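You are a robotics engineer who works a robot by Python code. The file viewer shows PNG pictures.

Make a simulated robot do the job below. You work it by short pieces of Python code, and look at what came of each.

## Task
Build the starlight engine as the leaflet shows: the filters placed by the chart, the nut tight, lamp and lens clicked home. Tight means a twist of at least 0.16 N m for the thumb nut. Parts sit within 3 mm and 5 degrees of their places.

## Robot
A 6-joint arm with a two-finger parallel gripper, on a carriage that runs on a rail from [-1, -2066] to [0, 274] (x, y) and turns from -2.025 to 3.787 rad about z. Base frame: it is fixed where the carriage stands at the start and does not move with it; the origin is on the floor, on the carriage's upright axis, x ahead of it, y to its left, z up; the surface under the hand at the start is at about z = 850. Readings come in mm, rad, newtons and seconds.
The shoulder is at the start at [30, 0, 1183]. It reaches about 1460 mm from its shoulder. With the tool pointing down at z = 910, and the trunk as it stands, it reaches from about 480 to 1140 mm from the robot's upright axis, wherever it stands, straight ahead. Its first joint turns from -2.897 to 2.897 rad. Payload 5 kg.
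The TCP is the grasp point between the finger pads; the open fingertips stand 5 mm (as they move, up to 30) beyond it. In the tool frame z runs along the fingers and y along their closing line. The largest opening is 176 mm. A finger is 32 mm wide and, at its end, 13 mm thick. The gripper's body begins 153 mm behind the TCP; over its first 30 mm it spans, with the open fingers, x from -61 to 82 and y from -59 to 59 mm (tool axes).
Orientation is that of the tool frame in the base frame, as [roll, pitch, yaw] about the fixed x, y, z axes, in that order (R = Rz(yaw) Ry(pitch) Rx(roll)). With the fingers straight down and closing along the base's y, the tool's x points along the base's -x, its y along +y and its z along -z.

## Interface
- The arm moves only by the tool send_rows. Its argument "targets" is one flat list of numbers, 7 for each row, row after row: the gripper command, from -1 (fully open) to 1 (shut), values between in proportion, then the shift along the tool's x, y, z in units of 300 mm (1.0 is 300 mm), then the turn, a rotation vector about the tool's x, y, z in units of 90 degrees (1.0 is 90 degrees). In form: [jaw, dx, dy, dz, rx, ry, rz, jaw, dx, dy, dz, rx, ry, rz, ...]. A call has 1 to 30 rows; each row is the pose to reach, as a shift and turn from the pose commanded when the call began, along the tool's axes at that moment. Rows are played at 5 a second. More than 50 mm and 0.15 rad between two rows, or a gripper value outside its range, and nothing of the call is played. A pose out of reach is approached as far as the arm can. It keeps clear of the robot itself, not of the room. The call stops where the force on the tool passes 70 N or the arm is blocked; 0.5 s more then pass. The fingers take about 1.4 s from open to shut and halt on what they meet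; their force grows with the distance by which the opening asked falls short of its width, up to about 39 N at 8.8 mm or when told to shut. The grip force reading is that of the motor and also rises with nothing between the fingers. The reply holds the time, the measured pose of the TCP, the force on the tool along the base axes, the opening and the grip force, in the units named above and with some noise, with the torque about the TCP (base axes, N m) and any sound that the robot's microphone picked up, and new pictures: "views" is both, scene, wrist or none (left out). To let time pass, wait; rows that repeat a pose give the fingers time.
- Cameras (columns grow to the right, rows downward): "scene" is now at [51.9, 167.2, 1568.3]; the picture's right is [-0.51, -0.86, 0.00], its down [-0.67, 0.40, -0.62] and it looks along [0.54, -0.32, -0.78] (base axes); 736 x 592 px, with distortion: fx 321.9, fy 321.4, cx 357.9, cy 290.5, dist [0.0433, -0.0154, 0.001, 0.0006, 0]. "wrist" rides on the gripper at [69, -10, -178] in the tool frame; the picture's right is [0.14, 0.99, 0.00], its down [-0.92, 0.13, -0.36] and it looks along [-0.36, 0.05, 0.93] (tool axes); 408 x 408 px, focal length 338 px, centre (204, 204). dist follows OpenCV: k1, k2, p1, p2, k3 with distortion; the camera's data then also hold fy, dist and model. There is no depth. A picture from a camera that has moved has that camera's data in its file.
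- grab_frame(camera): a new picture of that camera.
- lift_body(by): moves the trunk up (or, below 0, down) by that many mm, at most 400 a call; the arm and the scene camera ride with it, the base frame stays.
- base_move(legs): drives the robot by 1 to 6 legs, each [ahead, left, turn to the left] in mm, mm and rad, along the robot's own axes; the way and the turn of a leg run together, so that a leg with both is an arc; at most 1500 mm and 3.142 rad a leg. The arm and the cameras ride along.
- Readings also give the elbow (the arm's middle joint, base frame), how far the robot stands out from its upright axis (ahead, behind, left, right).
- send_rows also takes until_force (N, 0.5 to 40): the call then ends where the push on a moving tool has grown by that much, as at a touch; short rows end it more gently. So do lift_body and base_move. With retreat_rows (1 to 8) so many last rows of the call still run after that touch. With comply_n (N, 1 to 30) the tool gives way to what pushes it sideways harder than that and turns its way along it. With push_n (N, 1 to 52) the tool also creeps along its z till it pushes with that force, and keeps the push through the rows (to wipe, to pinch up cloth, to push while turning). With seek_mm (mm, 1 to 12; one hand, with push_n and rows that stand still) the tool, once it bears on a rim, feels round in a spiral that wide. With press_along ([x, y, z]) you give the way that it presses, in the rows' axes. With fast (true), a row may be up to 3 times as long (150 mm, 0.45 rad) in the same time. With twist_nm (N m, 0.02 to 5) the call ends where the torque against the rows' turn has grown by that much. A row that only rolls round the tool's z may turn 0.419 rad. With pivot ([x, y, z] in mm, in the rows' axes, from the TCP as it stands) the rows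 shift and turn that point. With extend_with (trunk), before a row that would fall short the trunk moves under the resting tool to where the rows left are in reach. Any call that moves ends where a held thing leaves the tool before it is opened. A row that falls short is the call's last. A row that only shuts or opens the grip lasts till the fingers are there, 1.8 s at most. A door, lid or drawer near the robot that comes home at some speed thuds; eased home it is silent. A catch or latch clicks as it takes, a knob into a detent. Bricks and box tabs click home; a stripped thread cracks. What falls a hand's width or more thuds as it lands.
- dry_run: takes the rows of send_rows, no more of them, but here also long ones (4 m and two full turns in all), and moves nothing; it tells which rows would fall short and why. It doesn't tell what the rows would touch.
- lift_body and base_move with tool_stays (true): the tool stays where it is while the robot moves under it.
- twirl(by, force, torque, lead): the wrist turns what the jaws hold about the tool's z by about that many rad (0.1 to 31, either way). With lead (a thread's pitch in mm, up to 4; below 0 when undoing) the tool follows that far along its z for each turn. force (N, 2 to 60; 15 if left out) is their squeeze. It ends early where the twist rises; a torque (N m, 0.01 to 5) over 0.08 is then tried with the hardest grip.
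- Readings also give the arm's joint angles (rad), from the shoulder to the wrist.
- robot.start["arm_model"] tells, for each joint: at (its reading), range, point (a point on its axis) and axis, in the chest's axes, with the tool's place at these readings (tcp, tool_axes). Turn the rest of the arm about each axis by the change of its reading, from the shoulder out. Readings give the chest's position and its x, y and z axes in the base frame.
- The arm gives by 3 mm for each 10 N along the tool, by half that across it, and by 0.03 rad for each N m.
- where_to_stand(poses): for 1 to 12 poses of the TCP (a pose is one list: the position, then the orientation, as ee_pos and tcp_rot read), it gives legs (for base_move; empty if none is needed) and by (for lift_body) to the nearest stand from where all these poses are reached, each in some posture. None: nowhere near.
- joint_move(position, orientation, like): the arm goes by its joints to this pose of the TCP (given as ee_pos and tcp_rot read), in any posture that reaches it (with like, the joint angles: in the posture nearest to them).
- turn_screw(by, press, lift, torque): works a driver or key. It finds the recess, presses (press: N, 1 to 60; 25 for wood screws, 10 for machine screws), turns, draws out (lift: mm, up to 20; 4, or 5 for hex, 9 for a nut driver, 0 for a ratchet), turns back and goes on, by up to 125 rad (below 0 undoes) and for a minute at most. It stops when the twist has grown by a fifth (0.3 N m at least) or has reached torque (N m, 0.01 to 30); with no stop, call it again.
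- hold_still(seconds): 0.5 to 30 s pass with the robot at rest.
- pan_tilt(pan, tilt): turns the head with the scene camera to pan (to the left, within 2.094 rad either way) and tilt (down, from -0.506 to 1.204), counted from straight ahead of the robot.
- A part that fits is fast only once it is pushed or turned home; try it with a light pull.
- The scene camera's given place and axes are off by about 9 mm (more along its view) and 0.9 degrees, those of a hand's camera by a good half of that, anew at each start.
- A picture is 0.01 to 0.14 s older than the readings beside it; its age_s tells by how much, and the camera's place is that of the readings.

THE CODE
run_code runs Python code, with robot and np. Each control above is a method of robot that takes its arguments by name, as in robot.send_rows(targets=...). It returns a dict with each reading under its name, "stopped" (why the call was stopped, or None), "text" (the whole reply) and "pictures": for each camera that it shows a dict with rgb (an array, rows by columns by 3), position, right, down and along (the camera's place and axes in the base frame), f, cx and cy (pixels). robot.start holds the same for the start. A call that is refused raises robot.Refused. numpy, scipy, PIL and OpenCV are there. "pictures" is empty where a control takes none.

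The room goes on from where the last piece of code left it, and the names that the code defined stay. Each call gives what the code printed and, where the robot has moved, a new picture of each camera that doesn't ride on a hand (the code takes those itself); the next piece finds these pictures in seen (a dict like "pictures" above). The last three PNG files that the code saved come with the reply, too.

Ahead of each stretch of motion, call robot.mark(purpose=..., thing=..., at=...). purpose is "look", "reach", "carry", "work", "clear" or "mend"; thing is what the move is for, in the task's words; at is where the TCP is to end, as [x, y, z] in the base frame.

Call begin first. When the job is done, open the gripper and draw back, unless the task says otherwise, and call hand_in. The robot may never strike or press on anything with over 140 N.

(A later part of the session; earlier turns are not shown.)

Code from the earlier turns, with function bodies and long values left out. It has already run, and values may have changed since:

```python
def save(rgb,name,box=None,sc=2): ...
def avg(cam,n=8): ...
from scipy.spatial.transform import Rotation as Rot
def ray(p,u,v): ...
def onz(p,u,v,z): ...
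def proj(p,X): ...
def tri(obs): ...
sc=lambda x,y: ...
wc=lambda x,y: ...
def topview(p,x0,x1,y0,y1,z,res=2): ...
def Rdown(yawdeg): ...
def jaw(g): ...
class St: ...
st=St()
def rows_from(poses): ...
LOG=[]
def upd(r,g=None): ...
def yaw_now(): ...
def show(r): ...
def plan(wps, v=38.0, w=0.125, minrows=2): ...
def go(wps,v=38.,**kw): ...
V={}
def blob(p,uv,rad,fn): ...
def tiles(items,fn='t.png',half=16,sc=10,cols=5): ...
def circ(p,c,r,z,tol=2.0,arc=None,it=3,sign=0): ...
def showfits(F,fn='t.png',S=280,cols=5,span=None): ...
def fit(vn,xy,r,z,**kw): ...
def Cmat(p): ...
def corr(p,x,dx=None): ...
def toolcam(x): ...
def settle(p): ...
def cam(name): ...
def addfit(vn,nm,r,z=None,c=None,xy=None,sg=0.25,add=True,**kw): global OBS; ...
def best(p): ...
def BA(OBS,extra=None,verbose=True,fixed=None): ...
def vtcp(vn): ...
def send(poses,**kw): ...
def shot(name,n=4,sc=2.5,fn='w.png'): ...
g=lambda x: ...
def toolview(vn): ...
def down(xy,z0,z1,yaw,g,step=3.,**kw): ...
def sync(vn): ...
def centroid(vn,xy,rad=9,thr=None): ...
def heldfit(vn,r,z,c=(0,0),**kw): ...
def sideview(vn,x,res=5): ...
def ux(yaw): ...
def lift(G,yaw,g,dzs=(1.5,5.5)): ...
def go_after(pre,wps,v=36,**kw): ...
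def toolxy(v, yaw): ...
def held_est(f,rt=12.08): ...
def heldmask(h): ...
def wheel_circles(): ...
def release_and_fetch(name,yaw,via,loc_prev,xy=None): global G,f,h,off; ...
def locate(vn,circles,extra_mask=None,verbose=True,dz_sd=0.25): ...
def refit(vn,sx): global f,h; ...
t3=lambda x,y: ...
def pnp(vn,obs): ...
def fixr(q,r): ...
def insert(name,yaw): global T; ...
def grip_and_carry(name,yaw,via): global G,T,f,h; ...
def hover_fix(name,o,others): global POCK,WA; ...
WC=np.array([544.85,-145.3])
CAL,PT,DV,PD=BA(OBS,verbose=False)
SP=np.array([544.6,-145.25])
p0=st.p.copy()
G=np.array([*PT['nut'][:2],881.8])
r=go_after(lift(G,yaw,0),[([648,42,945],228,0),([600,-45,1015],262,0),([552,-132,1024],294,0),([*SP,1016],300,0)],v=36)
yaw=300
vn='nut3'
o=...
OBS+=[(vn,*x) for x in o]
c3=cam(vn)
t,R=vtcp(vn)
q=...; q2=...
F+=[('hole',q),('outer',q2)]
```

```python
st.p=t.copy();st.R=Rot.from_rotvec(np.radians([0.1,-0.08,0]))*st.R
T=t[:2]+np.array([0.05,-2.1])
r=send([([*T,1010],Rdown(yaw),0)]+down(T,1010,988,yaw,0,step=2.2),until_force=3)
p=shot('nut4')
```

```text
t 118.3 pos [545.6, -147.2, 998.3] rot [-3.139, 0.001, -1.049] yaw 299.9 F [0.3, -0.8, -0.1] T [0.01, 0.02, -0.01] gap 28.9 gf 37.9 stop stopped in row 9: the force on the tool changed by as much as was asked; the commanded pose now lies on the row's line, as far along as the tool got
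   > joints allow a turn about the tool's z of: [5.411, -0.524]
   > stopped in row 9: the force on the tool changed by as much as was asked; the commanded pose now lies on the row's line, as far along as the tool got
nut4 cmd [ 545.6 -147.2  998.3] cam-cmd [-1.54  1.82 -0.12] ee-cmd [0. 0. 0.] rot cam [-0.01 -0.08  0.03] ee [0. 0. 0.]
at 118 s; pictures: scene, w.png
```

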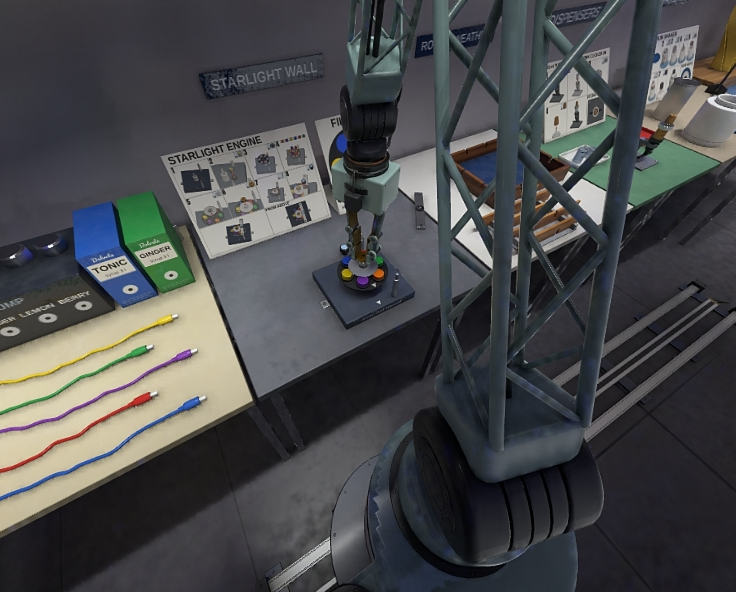

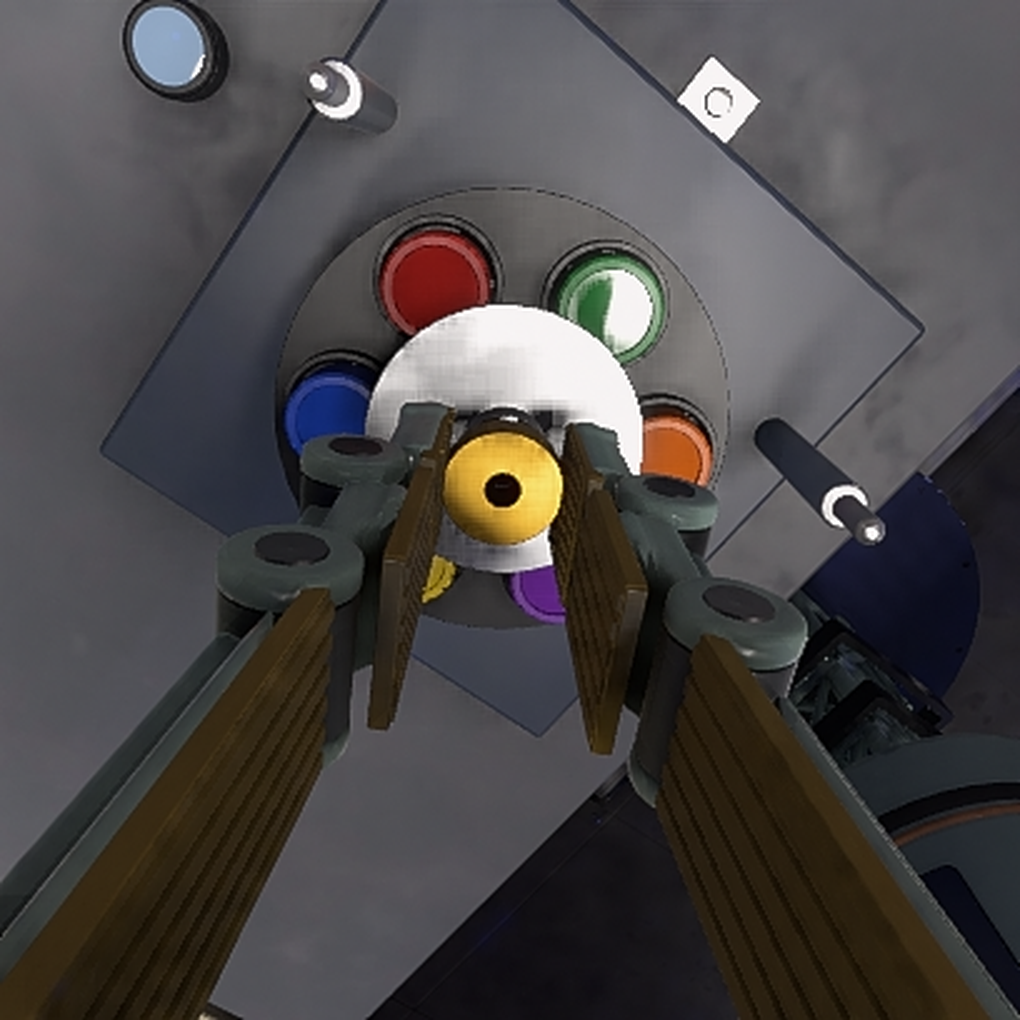

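```python
robot.mark(purpose="work",thing="thumb nut",at=[*SP,987.])
angs=np.concatenate([[0,0.1,0.3],np.linspace(0.6,4.9,14),[5.05,5.1]])
rows=[]
for a in angs: rows+=[1,0,0,0,0,0,float(a/(np.pi/2))]
def raw(r,g=None):
    st.r=r;st.mp=np.array(r['ee_pos'],float);st.mR=Rot.from_euler('xyz',r['tcp_rot']);st.p,st.R=st.mp,st.mR
    if g is not None: st.g=g
    LOG.append(r['text']);show(r);return r
r=raw(robot.send_rows(targets=rows,push_n=4,twist_nm=0.2))
p=shot('nut5')
```

```text
t 123.9 pos [544.4, -145.5, 990.9] rot [-3.14, -0.008, 0.136] yaw 7.8 F [1.6, 8.8, 5.0] T [0.12, -0.09, 0.0] gap 28.9 gf 38.3 stop None
   > joints allow a turn about the tool's z of: [0.175, -5.76]
nut5 cmd [ 544.4 -145.5  990.9] cam-cmd [-0.74 -0.01  0.37] ee-cmd [0. 0. 0.] rot cam [ 0.03 -0.05 -0.03] ee [0. 0. 0.]
at 124 s; pictures: scene, w.png
```

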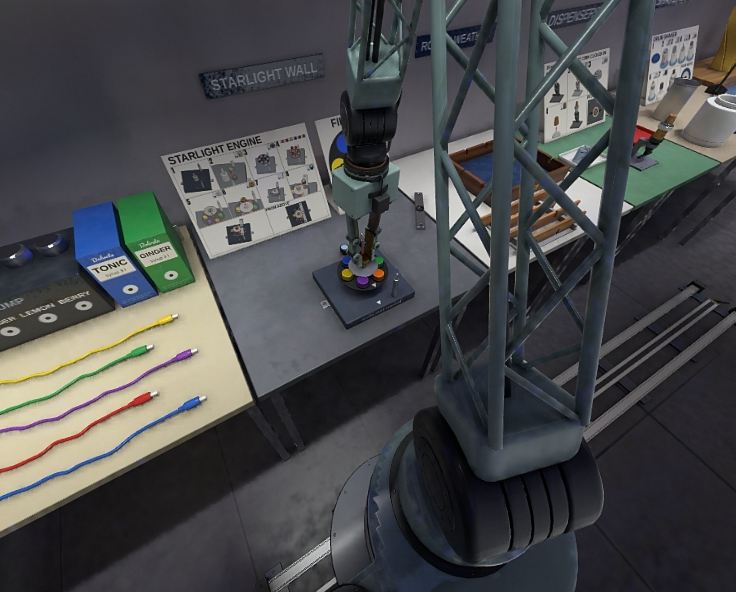

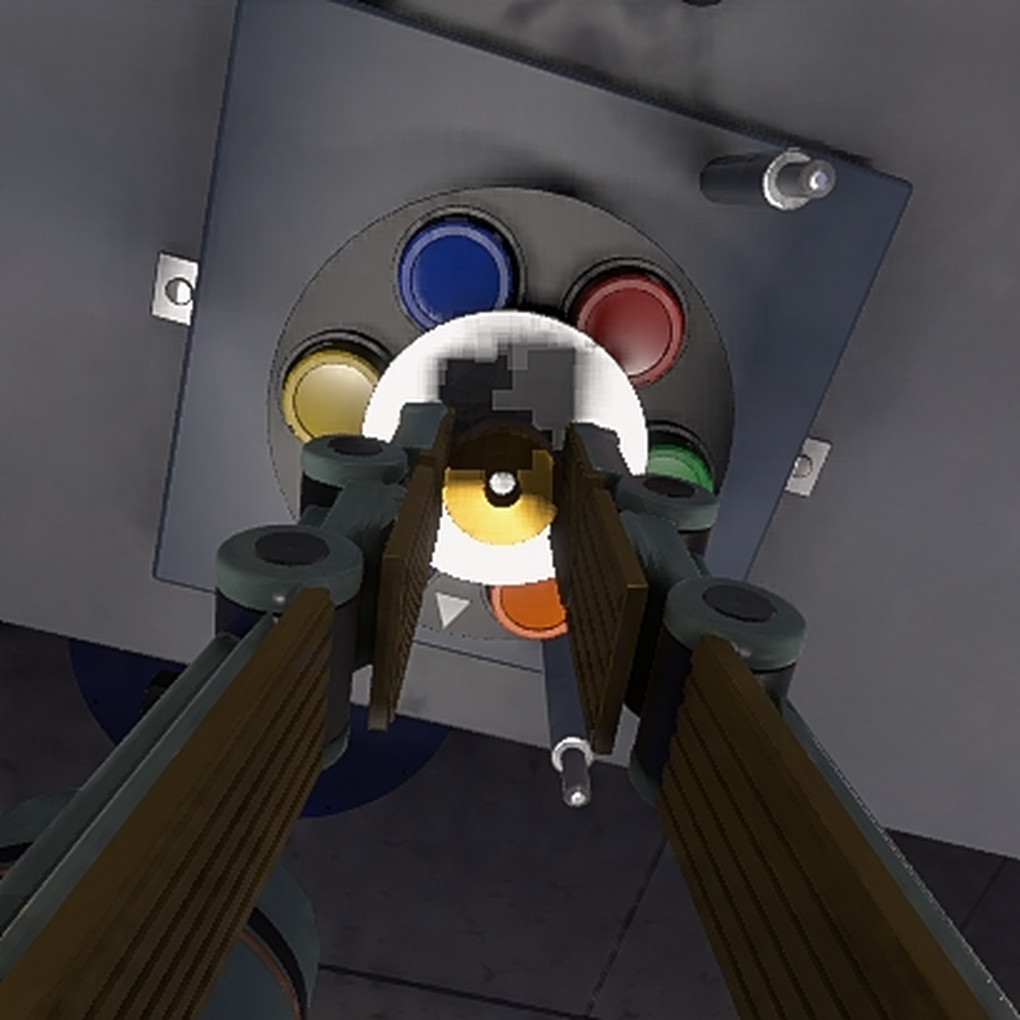

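```python
d=st.R.inv().apply([0.25,1.3,0.8])/300
rows=[jaw(38),0,0,0,0,0,0]
for a in [0.15,0.45,0.8,1.2,1.6,2.0,2.4,2.75,2.95,3.0]:
    k=min(1,a/0.15)
    rows+=[jaw(38),*(map(float,d*k)),0,0,float(-a/(np.pi/2))]
r=raw(robot.send_rows(targets=rows),38)
p=shot('nut6',fn='a.png')
q=heldfit('nut6',4.6,19,sign=1,tol=1.8);print(q['c'],q['r'])
q2=heldfit('nut6',14.8,19,c=q['c'][:2],tol=1.2,arc=[(60,300)]);print(q2['c'],q2['r'])
```

```text
t 127.5 pos [545.4, -145.6, 990.2] rot [3.138, 0.0, 3.137] yaw 179.7 F [-0.5, -0.1, 0.4] T [-0.02, 0.01, 0.0] gap 38.2 gf 0.1 stop None
   > joints allow a turn about the tool's z of: [3.316, -2.618]
nut6 cmd [ 545.4 -145.6  990.2] cam-cmd [-0.48  1.43  0.85] ee-cmd [0. 0. 0.] rot cam [-0.03 -0.02 -0.07] ee [0. 0. 0.]
[-0.48 -0.19 19.  ] 4.4699141275723475
[-0.74 -0.08 19.  ] 14.922161035522404
at 127 s; pictures: scene, a.png
```

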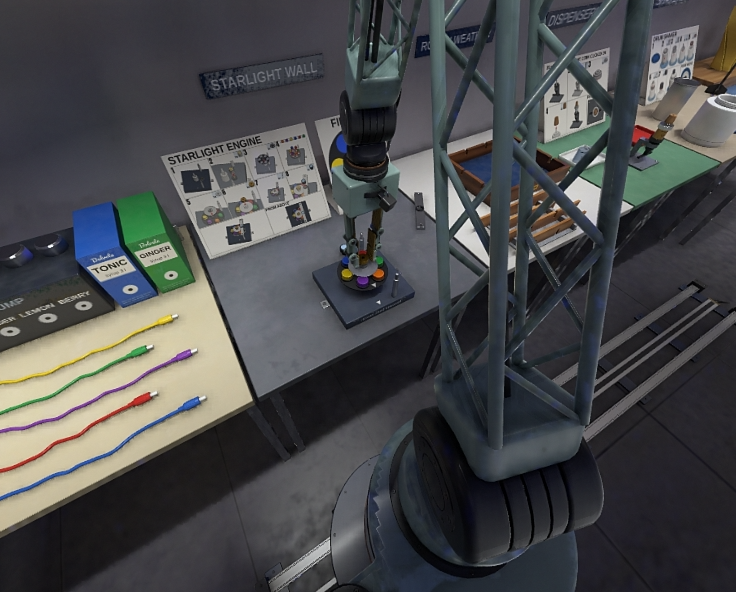

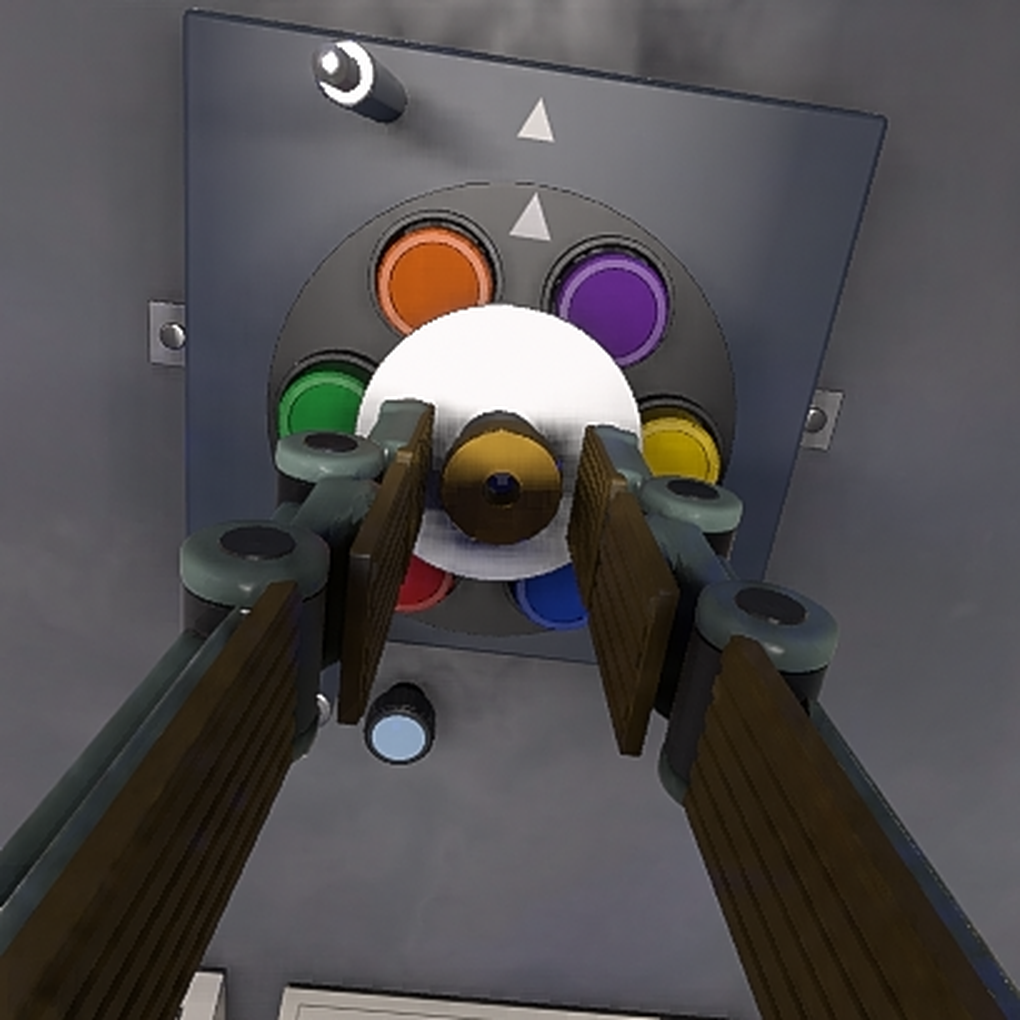

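```python
r=raw(robot.twirl(by=25,force=15,torque=0.24,lead=1.25))
st.g=r['finger_gap']
p=shot('nut7')
q=heldfit('nut7',4.6,19,sign=1,tol=1.8);print(q['c'],q['r'])
q2=heldfit('nut7',14.8,19,c=q['c'][:2],tol=1.2,arc=[(60,300)]);print(q2['c'],q2['r'])
```

```text
t 201.3 pos [545.1, -145.9, 984.8] rot [3.139, -0.006, 2.047] yaw 117.3 F [-0.2, 0.3, 0.5] T [-0.02, 0.03, 0.0] gap 44.1 gf 0.1 stop the twist at the wrist rose to the torque asked for
   > mean force: [-0.19, 0.03, -0.11]
   > fingers rolled: 20.525
   > strokes: 9
   > stopped: the twist at the wrist rose to the torque asked for
nut7 cmd [ 545.1 -145.9  984.8] cam-cmd [-1.14  1.   -1.26] ee-cmd [0. 0. 0.] rot cam [ 0.09  0.13 -0.06] ee [0. 0. 0.]
[-0.96  0.17 19.  ] 4.695891222349181
[-0.61  0.11 19.  ] 15.497430998468483
at 201 s; pictures: scene, w.png
```

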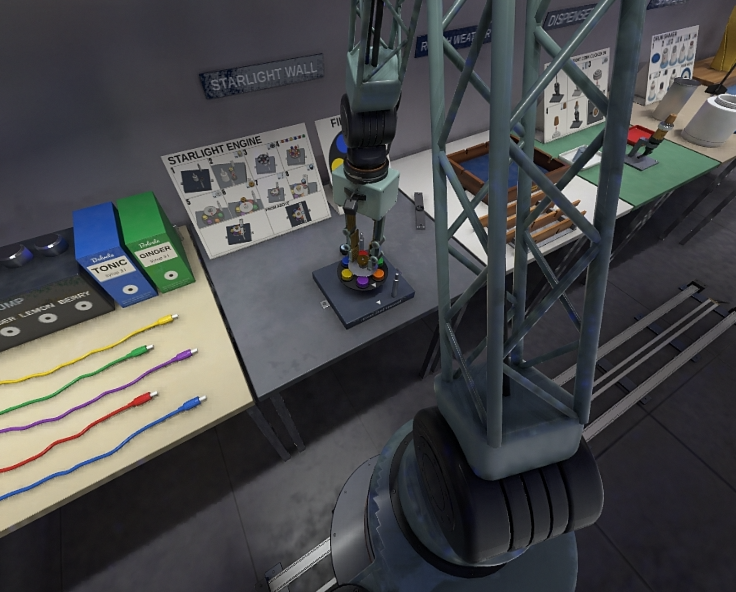

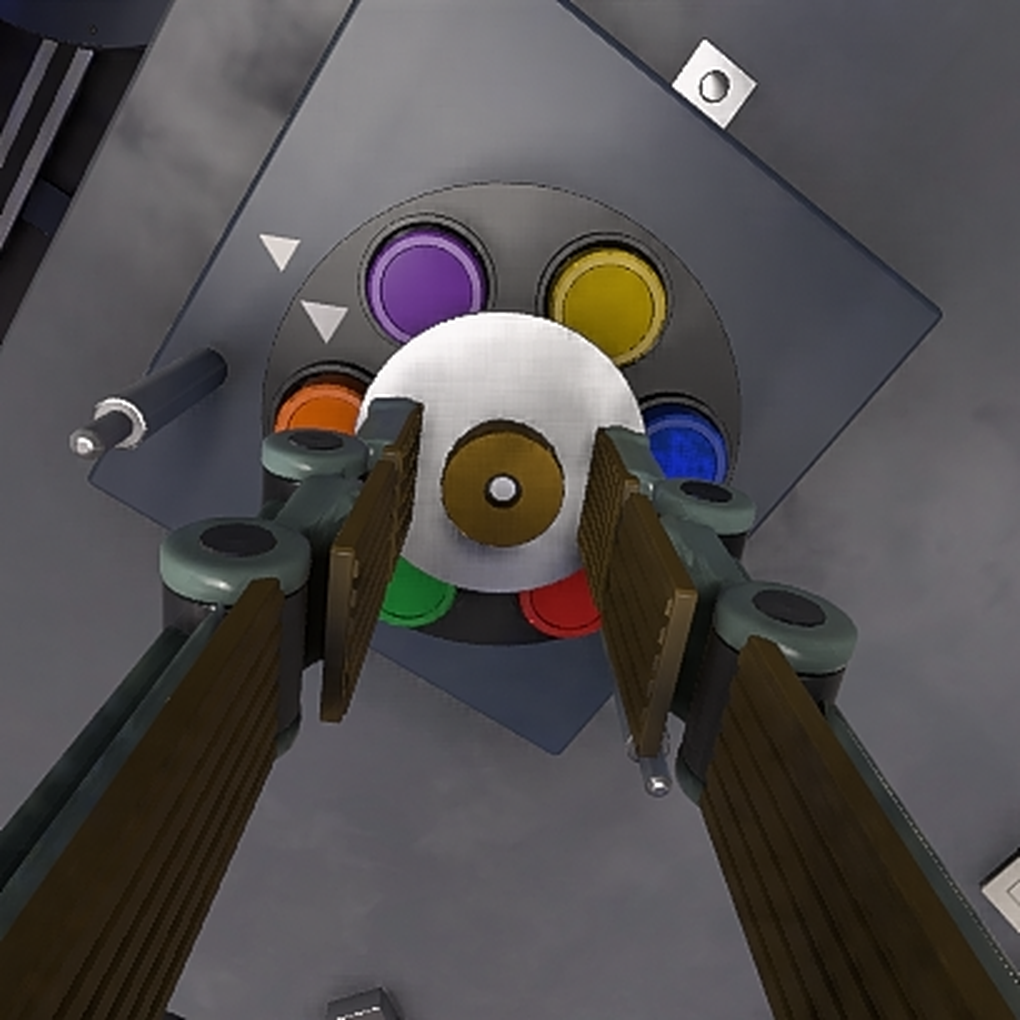

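```python
vn='nut7'
o=[('arrow',*centroid(vn,(280,248),11),.4),('NR',*wc(87,481),.8),('FL',*wc(943,313),.8),('FR',*wc(556,756),.8),('postfar',*wc(658,784),.6),('postnear',*wc(84,444),.6),('tabL',*wc(714,86),.6),('stud',*wc(503.5,488),.6)]
DV[vn]=pnp(vn,o);OBS+=[(vn,*x) for x in o]
c3=cam(vn);t,R=vtcp(vn)
q=circ(c3,WC,70,924,tol=2,arc=[(30,190)]);print('wheel',q['c'],q['r'])
a=onz(c3,*centroid(vn,(325,317),12),923.5);print('wheel arrow',np.degrees(np.arctan2(a[1]-q['c'][1],a[0]-q['c'][0]))%360)
q=circ(c3,WC,39.9,944,tol=2,sign=-1,arc=[(50,180),(265,330)]);print('cover',q['c'],q['r'])
for z in (965,967,969):
    q=circ(c3,SP,14.9,z,tol=1.5,sign=1,arc=[(200,400)]);q2=circ(c3,SP,4.6,z,tol=1.,sign=1);print('nut',z,q['c'],q['r'],q2['c'],q2['r'])
st.p=t;st.R=Rot.concatenate([R,V[vn]['R']]).mean();st.g=44
p0=st.p.copy();y0=yaw_now()
robot.mark(purpose="clear",thing="thumb nut",at=[*p0[:2],1015.])
bd=ux(-34.7);B=PT['bhole1'][:2]+58*bd
r=send([([*p0[:2],p0[2]+z],Rdown(y0),44) for z in (8,22,32)])
robot.mark(purpose="reach",thing="bridge",at=[*B,882.])
r=go([([575,-205,1022],122,46),([705,-455,990],142,50),([*B,940],145.3,50)],v=38)
p=shot('br1')
```

```text
pnp [ 0.98 -0.99  1.09] [-0.02 -0.02  0.02] res 1.4 tcp [ 545.03 -145.94  984.66]
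wheel [ 544.63 -145.36  924.  ] 70.09812182596764
wheel arrow 179.8919616176879
cover [ 544.5  -146.23  944.  ] 39.734957865605395
nut 965 [ 545.57 -146.59  965.  ] 15.450413673973783 [ 545.73 -146.77  965.  ] 4.699892720845298
nut 967 [ 545.16 -145.98  967.  ] 15.297383285222592 [ 545.3  -146.18  967.  ] 4.661883401404952
nut 969 [ 544.74 -145.43  969.  ] 15.122949637282789 [ 544.89 -145.6   969.  ] 4.612980112148295
t 202.4 pos [544.9, -145.7, 1018.1] rot [-3.14, 0.002, 2.046] yaw 117.3 F [-0.3, 0.5, 0.0] T [-0.03, 0.04, -0.01] gap 43.5 gf 0.1 stop None
   > joints allow a turn about the tool's z of: [2.094, -3.84]
t 205.4 pos [723.7, -489.3, 939.5] rot [-3.14, -0.004, 2.531] yaw 145.3 F [-0.1, -0.3, -1.9] T [0.01, 0.04, -0.05] gap 48.9 gf 0.1 stop None
   > joints allow a turn about the tool's z of: [2.967, -2.967]
br1 cmd [ 724.33 -489.35  940.  ] cam-cmd [-0.58  1.12 -0.13] ee-cmd [-0.63  0.05 -0.5 ] rot cam [ 0.07  0.17 -0.28] ee [ 0.06  0.24 -0.28]
at 205 s; pictures: scene, w.png
```

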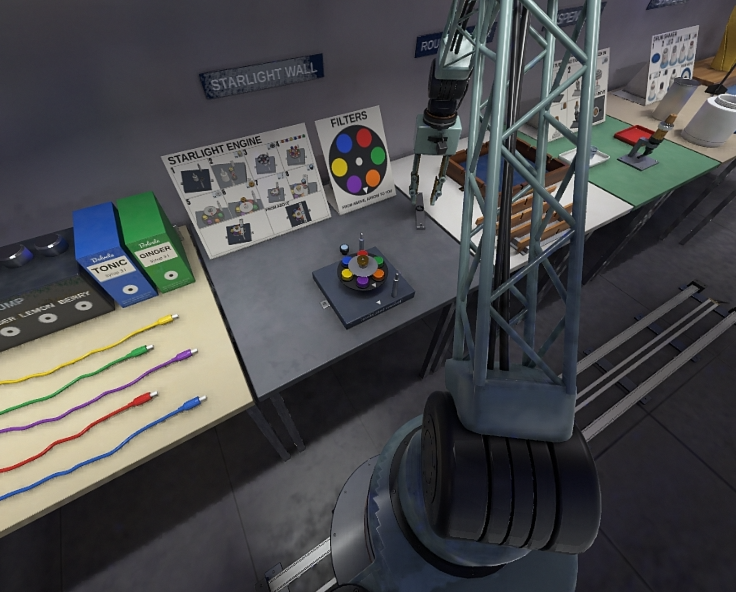

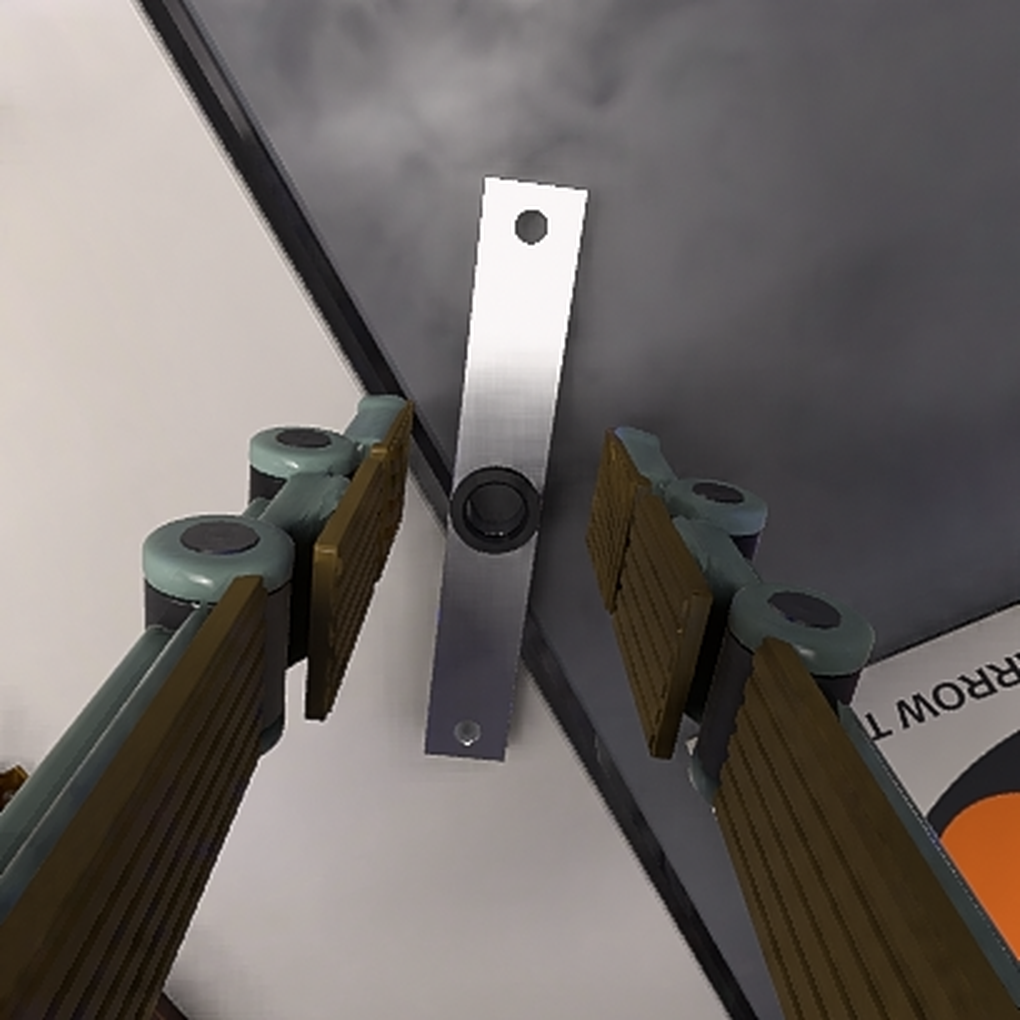

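```python
vn='br1'
F=[addfit(vn,'bhole1',4.6,z=858.5,xy=(531,227),sign=1,tol=1.2),addfit(vn,'bhole2',4.6,z=858.5,xy=(467,732),tol=1.2,add=False),addfit(vn,'bring',10.5,z=862,xy=(495,513),tol=1.5,add=False),addfit(vn,'bringo',15,z=862,xy=(495,513),sign=1,tol=1.5,add=False,arc=[(280,380)])]
CAL,PT,DV,PD=BA(OBS,verbose=False);print(PT['bhole1'],vtcp(vn)[0],PT['postnear'],PT['postfar'],PT['lens'],PT['stud'])
zb=PT['bhole1'][2]
for z in (856,858,860):
    c=[onz(cam(vn),*wc(*xy),z) for xy in [(485,177),(588,190),(424,753),(504,761)]]
    h1=onz(cam(vn),*F[0][1]['uv'],z);h2=onz(cam(vn),*wc(467,732),z)
    print(z,'w',np.linalg.norm(c[0]-c[1]),np.linalg.norm(c[2]-c[3]),'len',np.linalg.norm(c[0]-c[2]),'holes',np.linalg.norm(h1-h2),h1,h2,np.degrees(np.arctan2(*(h1-h2)[1::-1])),np.degrees(np.arctan2(*(c[0]+c[1]-c[2]-c[3])[1::-1])))
showfits(F,cols=4,S=330)
save(g(V['purple_g']['rgb']),'a.png',(160,305,240,408),9)
# post shoulder height
for vn2,nm in [('w6','postnear'),('w6','postfar'),('yellow_h','postnear')][:2]:
    pass
Fs=[]
for z in (950,953,956):
    Fs.append(('w7 %d'%z,dict(p=cam('w7'),c=np.array([*PT['postnear'][:2],z]),r=7,med=0)))
    Fs.append(('pur %d'%z,dict(p=cam('purple_h'),c=np.array([*PT['postnear'][:2],z]),r=7,med=0)))
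showfits(Fs,fn='b.png',cols=6,S=240,span=16)
```

```text
[ 675.49 -455.4   860.53] [ 723.65 -489.31  939.72] [ 456.56 -193.48  967.92] [ 632.57 -193.24  967.22] [ 693.84 -168.3   877.47] [ 544.56 -145.28  966.24]
856 w 29.98878548209359 30.164724739360214 len 201.94321569604523 holes 178.8417366576272 [ 675.76 -455.34  856.  ] [ 823.83 -555.65  856.  ] 145.88561081264982 145.9335814641904
858 w 29.75932678228361 29.933919843211502 len 200.39805049631636 holes 177.47333204551887 [ 675.64 -455.36  858.  ] [ 822.58 -554.89  858.  ] 145.88561081264982 145.93358146419038
860 w 29.529868082473627 29.703114947062755 len 198.85288529658757 holes 176.1049274334107 [ 675.53 -455.37  860.  ] [ 821.33 -554.14  860.  ] 145.8856108126498 145.93358146419038
at 205 s; pictures: t.png, a.png, b.png
```

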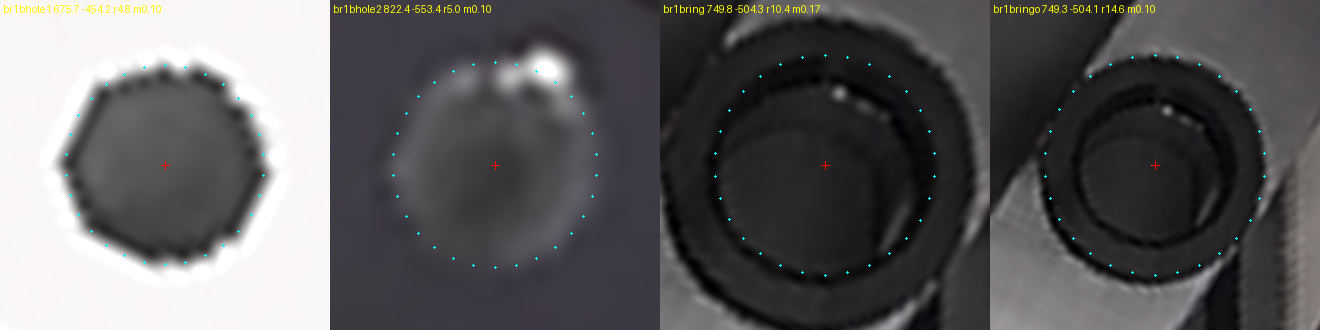

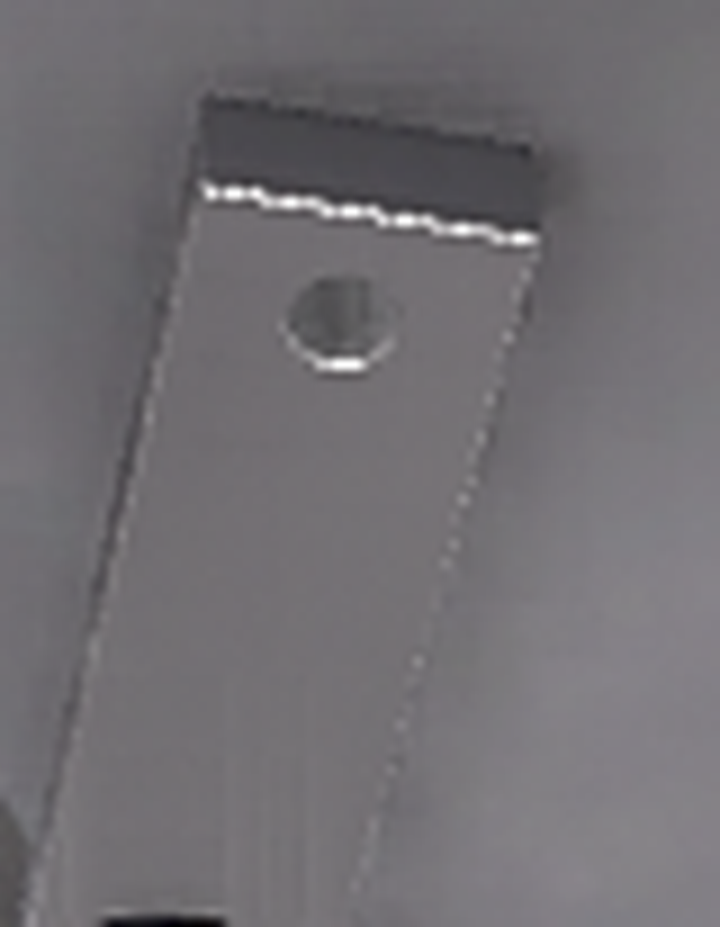

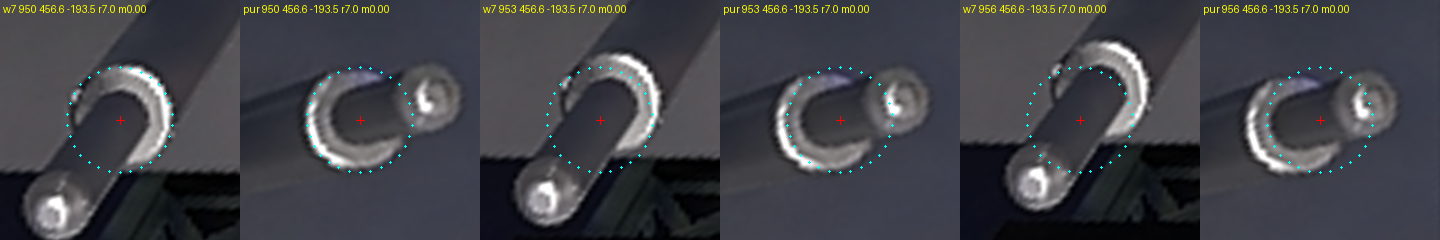

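```python
sync('br1');st.R=Rot.from_rotvec((st.R*Rdown(145.3).inv()).as_rotvec()*0.7)*Rdown(145.3)
yaw=145.9
G=np.array([*(np.array([675.5,-455.38])-53*ux(yaw)),882.0])
r=send(plan([(G,yaw,42)],v=20)+[(G,Rdown(yaw),42),(G,Rdown(yaw),0),(G,Rdown(yaw),0),(G,Rdown(yaw),0)])
p=shot('br2',fn='a.png')
def bridge_in_hand(vn,z=21.7):
    a=heldfit(vn,4.75,z,c=(53,0),sign=1,tol=2.2);b=heldfit(vn,10.4,z-4,c=(-35,0),tol=1.5)
    print('hole1',a['c'],a['r'],'ring',b['c'],b['r']);return a,b
a,b=bridge_in_hand('br2')
assert 27<r['finger_gap']<32
robot.mark(purpose="carry",thing="bridge",at=[509.6,-193.4,984.])
r=send([(G+[0,0,dz],Rdown(yaw),0) for dz in (1.5,5,12,22,32)])
p=shot('br3');a,b=bridge_in_hand('br3')
```

```text
t 207.7 pos [720.1, -486.6, 883.2] rot [-3.14, 0.005, 2.548] yaw 145.9 F [-0.2, 0.5, 0.2] T [0.07, 0.15, 0.01] gap 30.0 gf 38.4 stop None
   > mean force: [-0.21, -0.12, 0.08]
   > joints allow a turn about the tool's z of: [2.967, -2.967]
br2 cmd [ 719.39 -485.09  882.  ] cam-cmd [-0.86  0.23  1.09] ee-cmd [ 0.71 -1.51  1.2 ] rot cam [-0.2  -0.25  0.14] ee [-0.24 -0.19  0.09]
hole1 [53.28 -0.05 21.7 ] 4.858100699870536 ring [-34.65  -0.32  17.7 ] 10.390032977553046
t 209.2 pos [720.6, -486.5, 914.2] rot [-3.139, 0.004, 2.552] yaw 145.9 F [0.6, 0.3, -1.3] T [0.02, 0.07, 0.02] gap 30.0 gf 38.4 stop None
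   > joints allow a turn about the tool's z of: [2.967, -2.967]
br3 cmd [ 719.39 -485.09  914.  ] cam-cmd [ 0.41 -1.29  1.58] ee-cmd [ 1.21 -1.41  0.2 ] rot cam [-0.19  0.02  0.19] ee [-0.25 -0.11  0.32]
hole1 [53.3  -0.06 21.7 ] 4.877652994217675 ring [-34.73  -0.11  17.7 ] 10.403565431811561
at 209 s; pictures: scene, a.png, w.png
```

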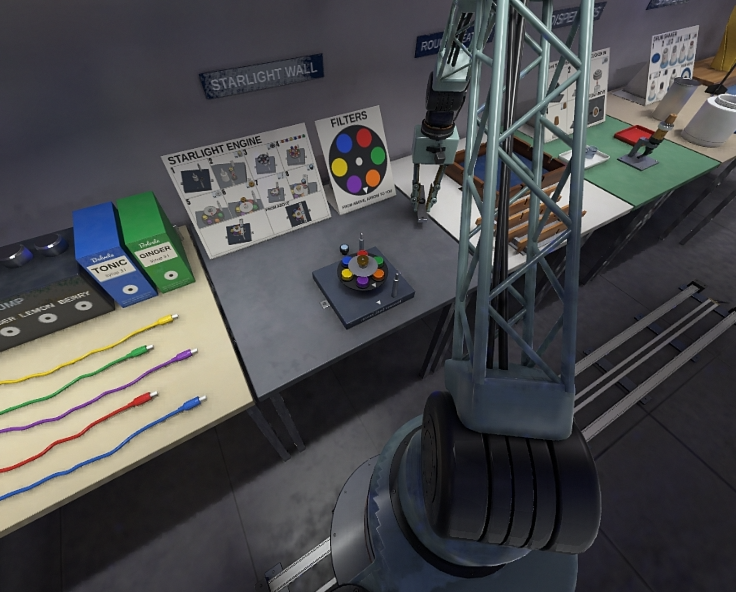

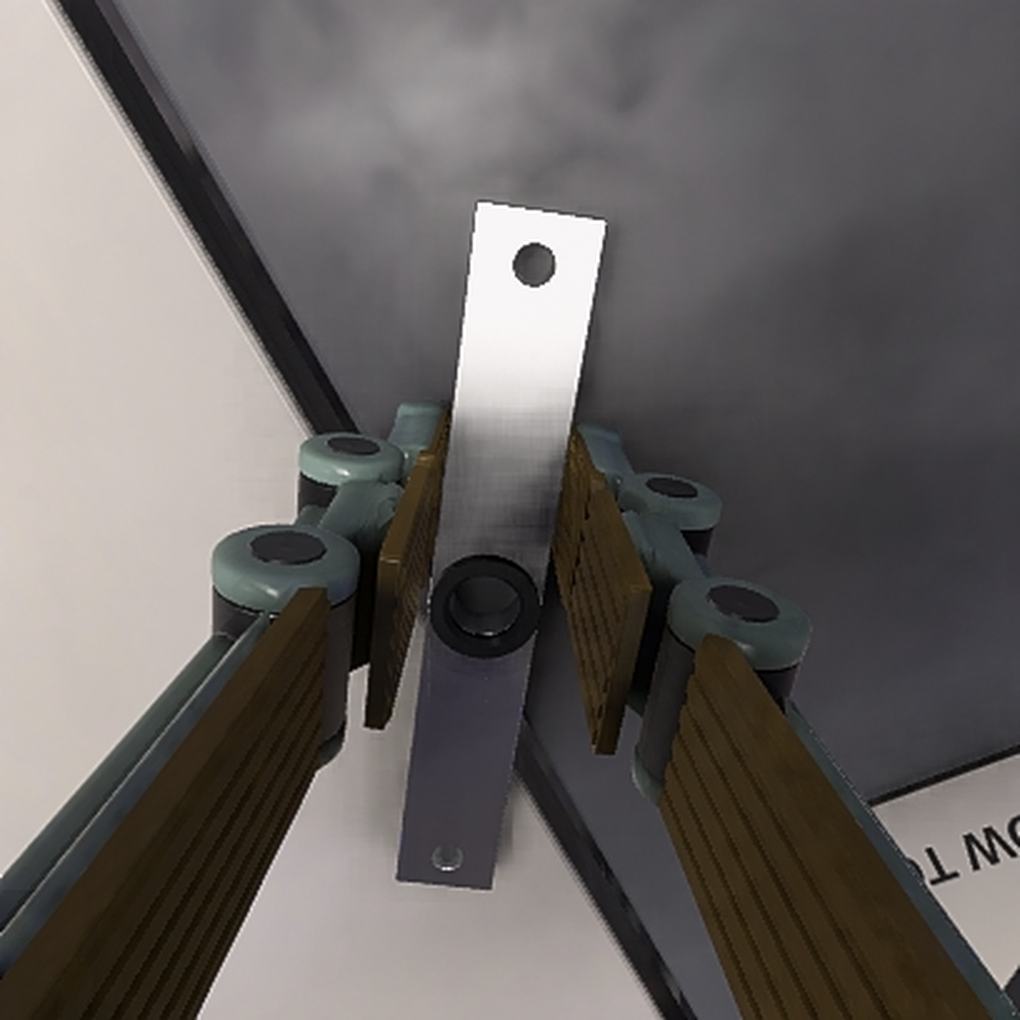

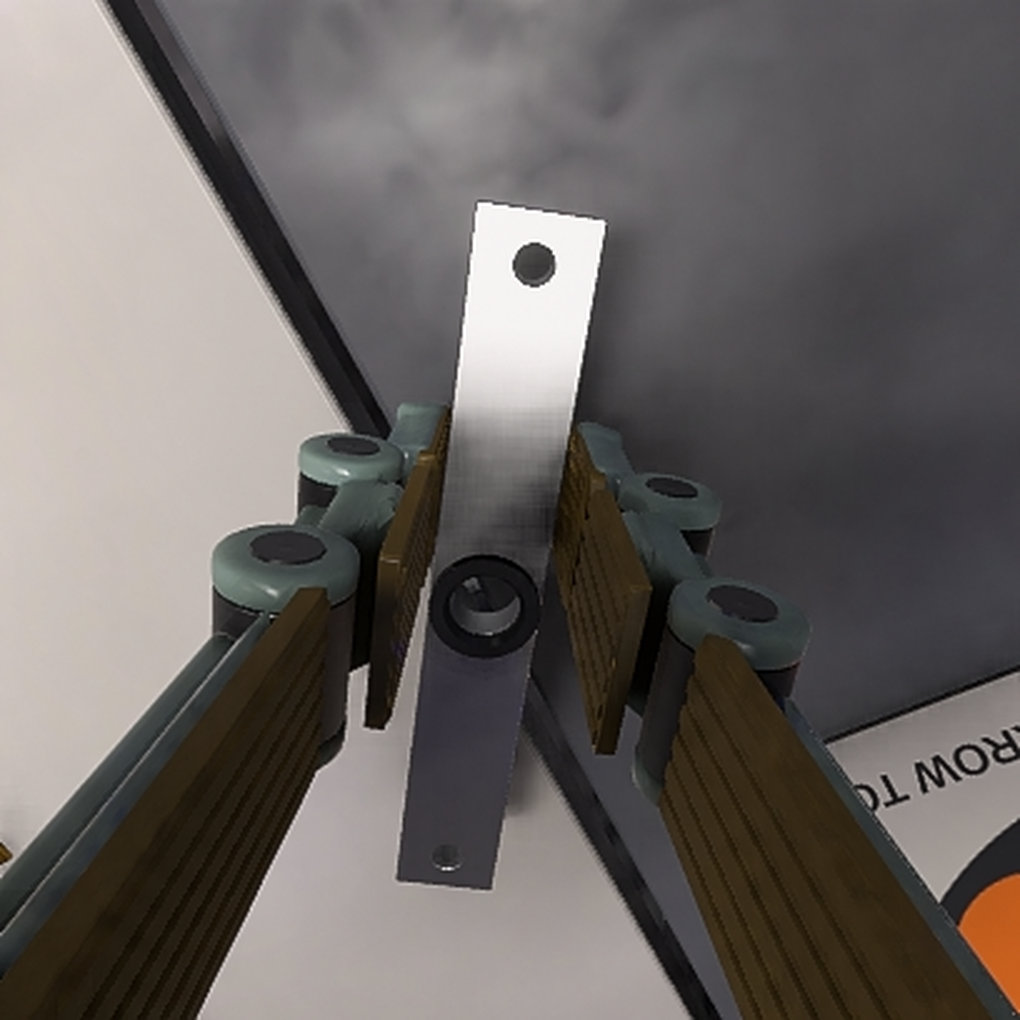

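```python
st.p=st.p+np.array([0.6,-1.0,0.8]);st.R=Rot.from_rotvec(np.radians([-0.15,-0.05,0.15]))*st.R
T=np.array([456.56+53.3,-193.45]);yaw=180.08
r=go([([705,-465,975],149,0),([600,-320,1028],167,0),([522,-210,1026],179,0),([*T,1013],yaw,0)],v=34)
p=shot('br4');a,b=bridge_in_hand('br4')
```

```text
t 212.4 pos [509.9, -192.8, 1012.4] rot [3.137, 0.001, -3.139] yaw 180.1 F [0.0, -0.2, -1.4] T [-0.01, 0.11, 0.01] gap 30.0 gf 38.5 stop None
   > joints allow a turn about the tool's z of: [3.316, -2.618]
br4 cmd [ 509.86 -193.45 1013.  ] cam-cmd [0.28 2.09 1.41] ee-cmd [ 0.04  0.65 -0.6 ] rot cam [ 0.15 -0.15  0.13] ee [ 0.26 -0.06  0.07]
hole1 [53.33 -0.05 21.7 ] 4.860131284035703 ring [-34.57  -0.11  17.7 ] 10.408748107594306
at 212 s; pictures: scene, w.png
```

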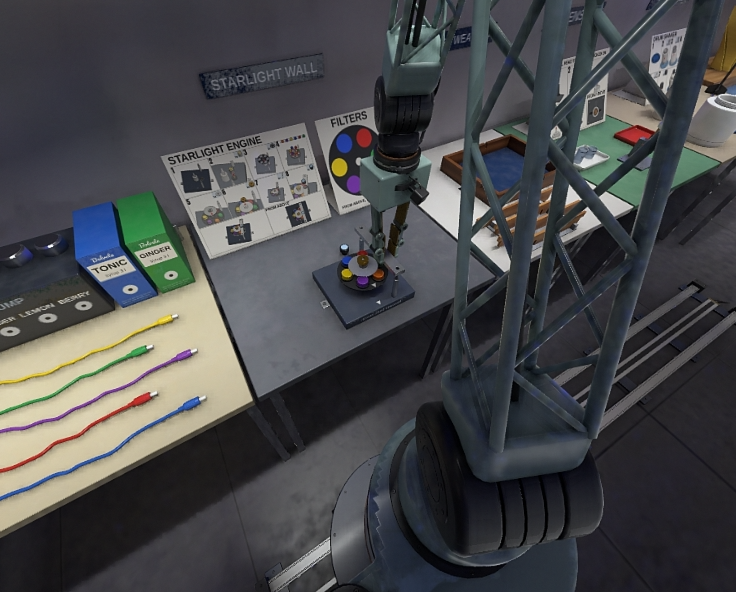

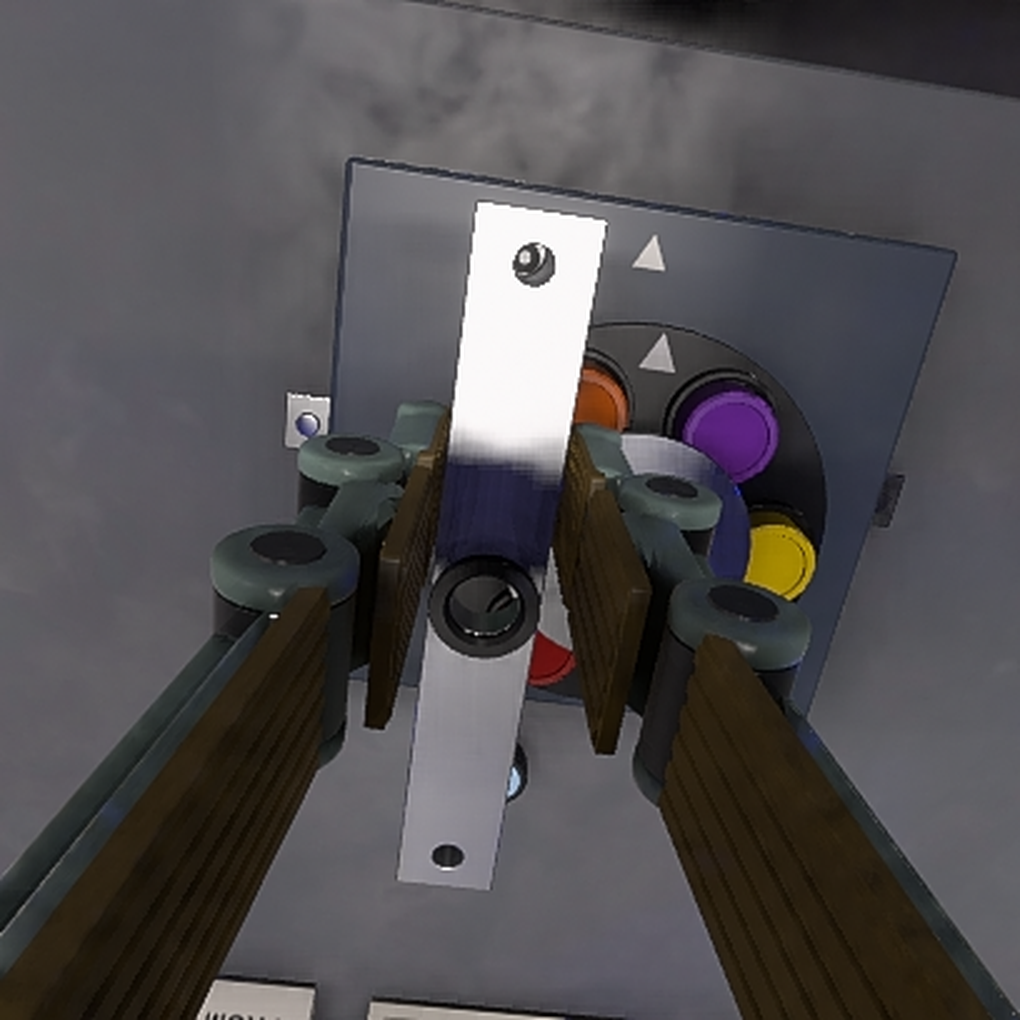

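```python
vn='br4'
tiles([(V[vn],*wc(526,258),'pin'),(V[vn],*wc(347,158),'NR'),(V[vn],*wc(957,253),'NL'),(V[vn],*wc(308,424),'tabR'),(V[vn],*wc(448,856),'h2')],fn='a.png',half=12,sc=12)
o=[('arrow',*centroid(vn,(651,258),11),.4),('NR',*wc(347,158),.8),('NL',*wc(957,253),.8),('postnear',*wc(525,258),.4),('tabR',*wc(308,424),.6)]
DV[vn]=pnp(vn,o)
c3=cam(vn);t,R=vtcp(vn);print(np.degrees(R.as_euler('xyz')))
F=[]
for z in (22,23):
    h1=circ(c3,PT['postnear'],4.85,t[2]-z,sign=1,tol=1.8);h2=circ(c3,onz(c3,*wc(448,856),t[2]-z),4.75,t[2]-z,sign=1,tol=1.5)
    print(z,h1['c'],h1['r'],h2['c'],h2['r'],np.linalg.norm(h1['c']-h2['c']))
q=circ(c3,WC,70,924,tol=2,arc=[(70,195)]);print('wheel',q['c'],q['r'])
print(PT['postnear'],PT['postfar'])
showfits([('h1',h1),('h2',h2),('wheel',q)])
```

```text
pnp [-0.83 -0.41 -0.99] [ 0.02 -0.    0.01] res 1.5 tcp [ 509.32 -191.7  1013.43]
[ 179.83    0.16 -179.78]
22 [ 456.07 -191.88  991.43] 4.857675635461705 [ 630.69 -191.33  991.43] 4.645499062608897 174.6230275565742
23 [ 456.15 -191.83  990.43] 4.879882204184541 [ 631.66 -191.28  990.43] 4.669650453389108 175.50425250111832
wheel [ 544.91 -145.87  924.  ] 70.93244733834001
[ 456.56 -193.48  967.92] [ 632.57 -193.24  967.22]
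at 212 s; pictures: a.png, t.png
```

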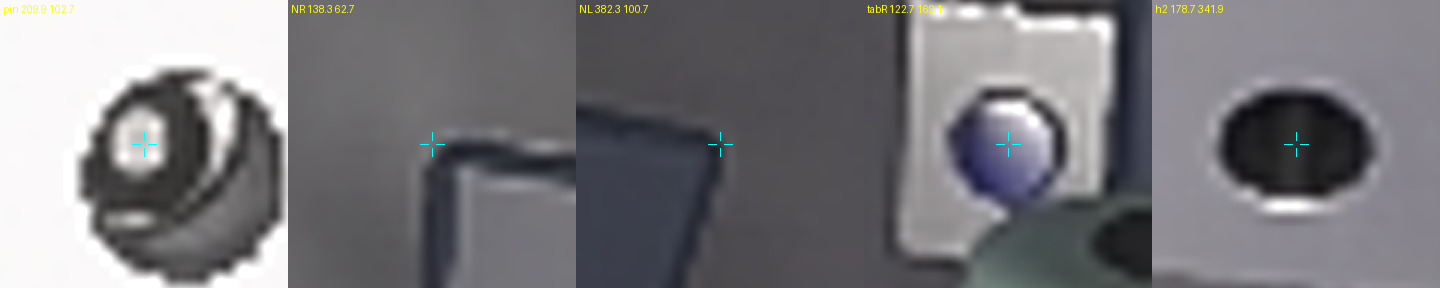

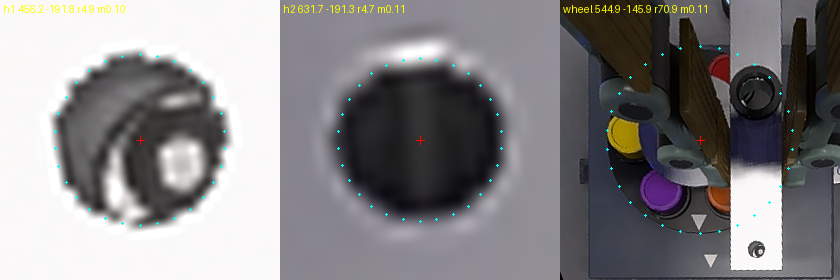

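```python
st.p=t.copy()
T=t[:2]+np.array([0.4,-1.75]);yaw=180.0
r=send([([*T,1009],Rdown(yaw),0)]+down(T,1009,979,yaw,0,step=2.5),until_force=6)
p=shot('br5');a,b=bridge_in_hand('br5')
```

```text
t 215.4 pos [509.1, -193.2, 985.0] rot [3.136, 0.002, 3.141] yaw 180.0 F [1.8, 3.2, -1.9] T [0.05, -0.01, -0.11] gap 30.0 gf 38.4 stop stopped in row 13: the force on the tool changed by as much as was asked; the commanded pose now lies on the row's line, as far along as the tool got
   > joints allow a turn about the tool's z of: [3.316, -2.618]
   > stopped in row 13: the force on the tool changed by as much as was asked; the commanded pose now lies on the row's line, as far along as the tool got
br5 cmd [ 509.1 -193.2  985. ] cam-cmd [ 0.25 -0.9  -0.9 ] ee-cmd [0. 0. 0.] rot cam [ 0.01 -0.    0.1 ] ee [0. 0. 0.]
hole1 [53.21 -0.01 21.7 ] 4.883582853725695 ring [-34.17  -0.07  17.7 ] 10.708405983363555
at 215 s; pictures: scene, w.png
```

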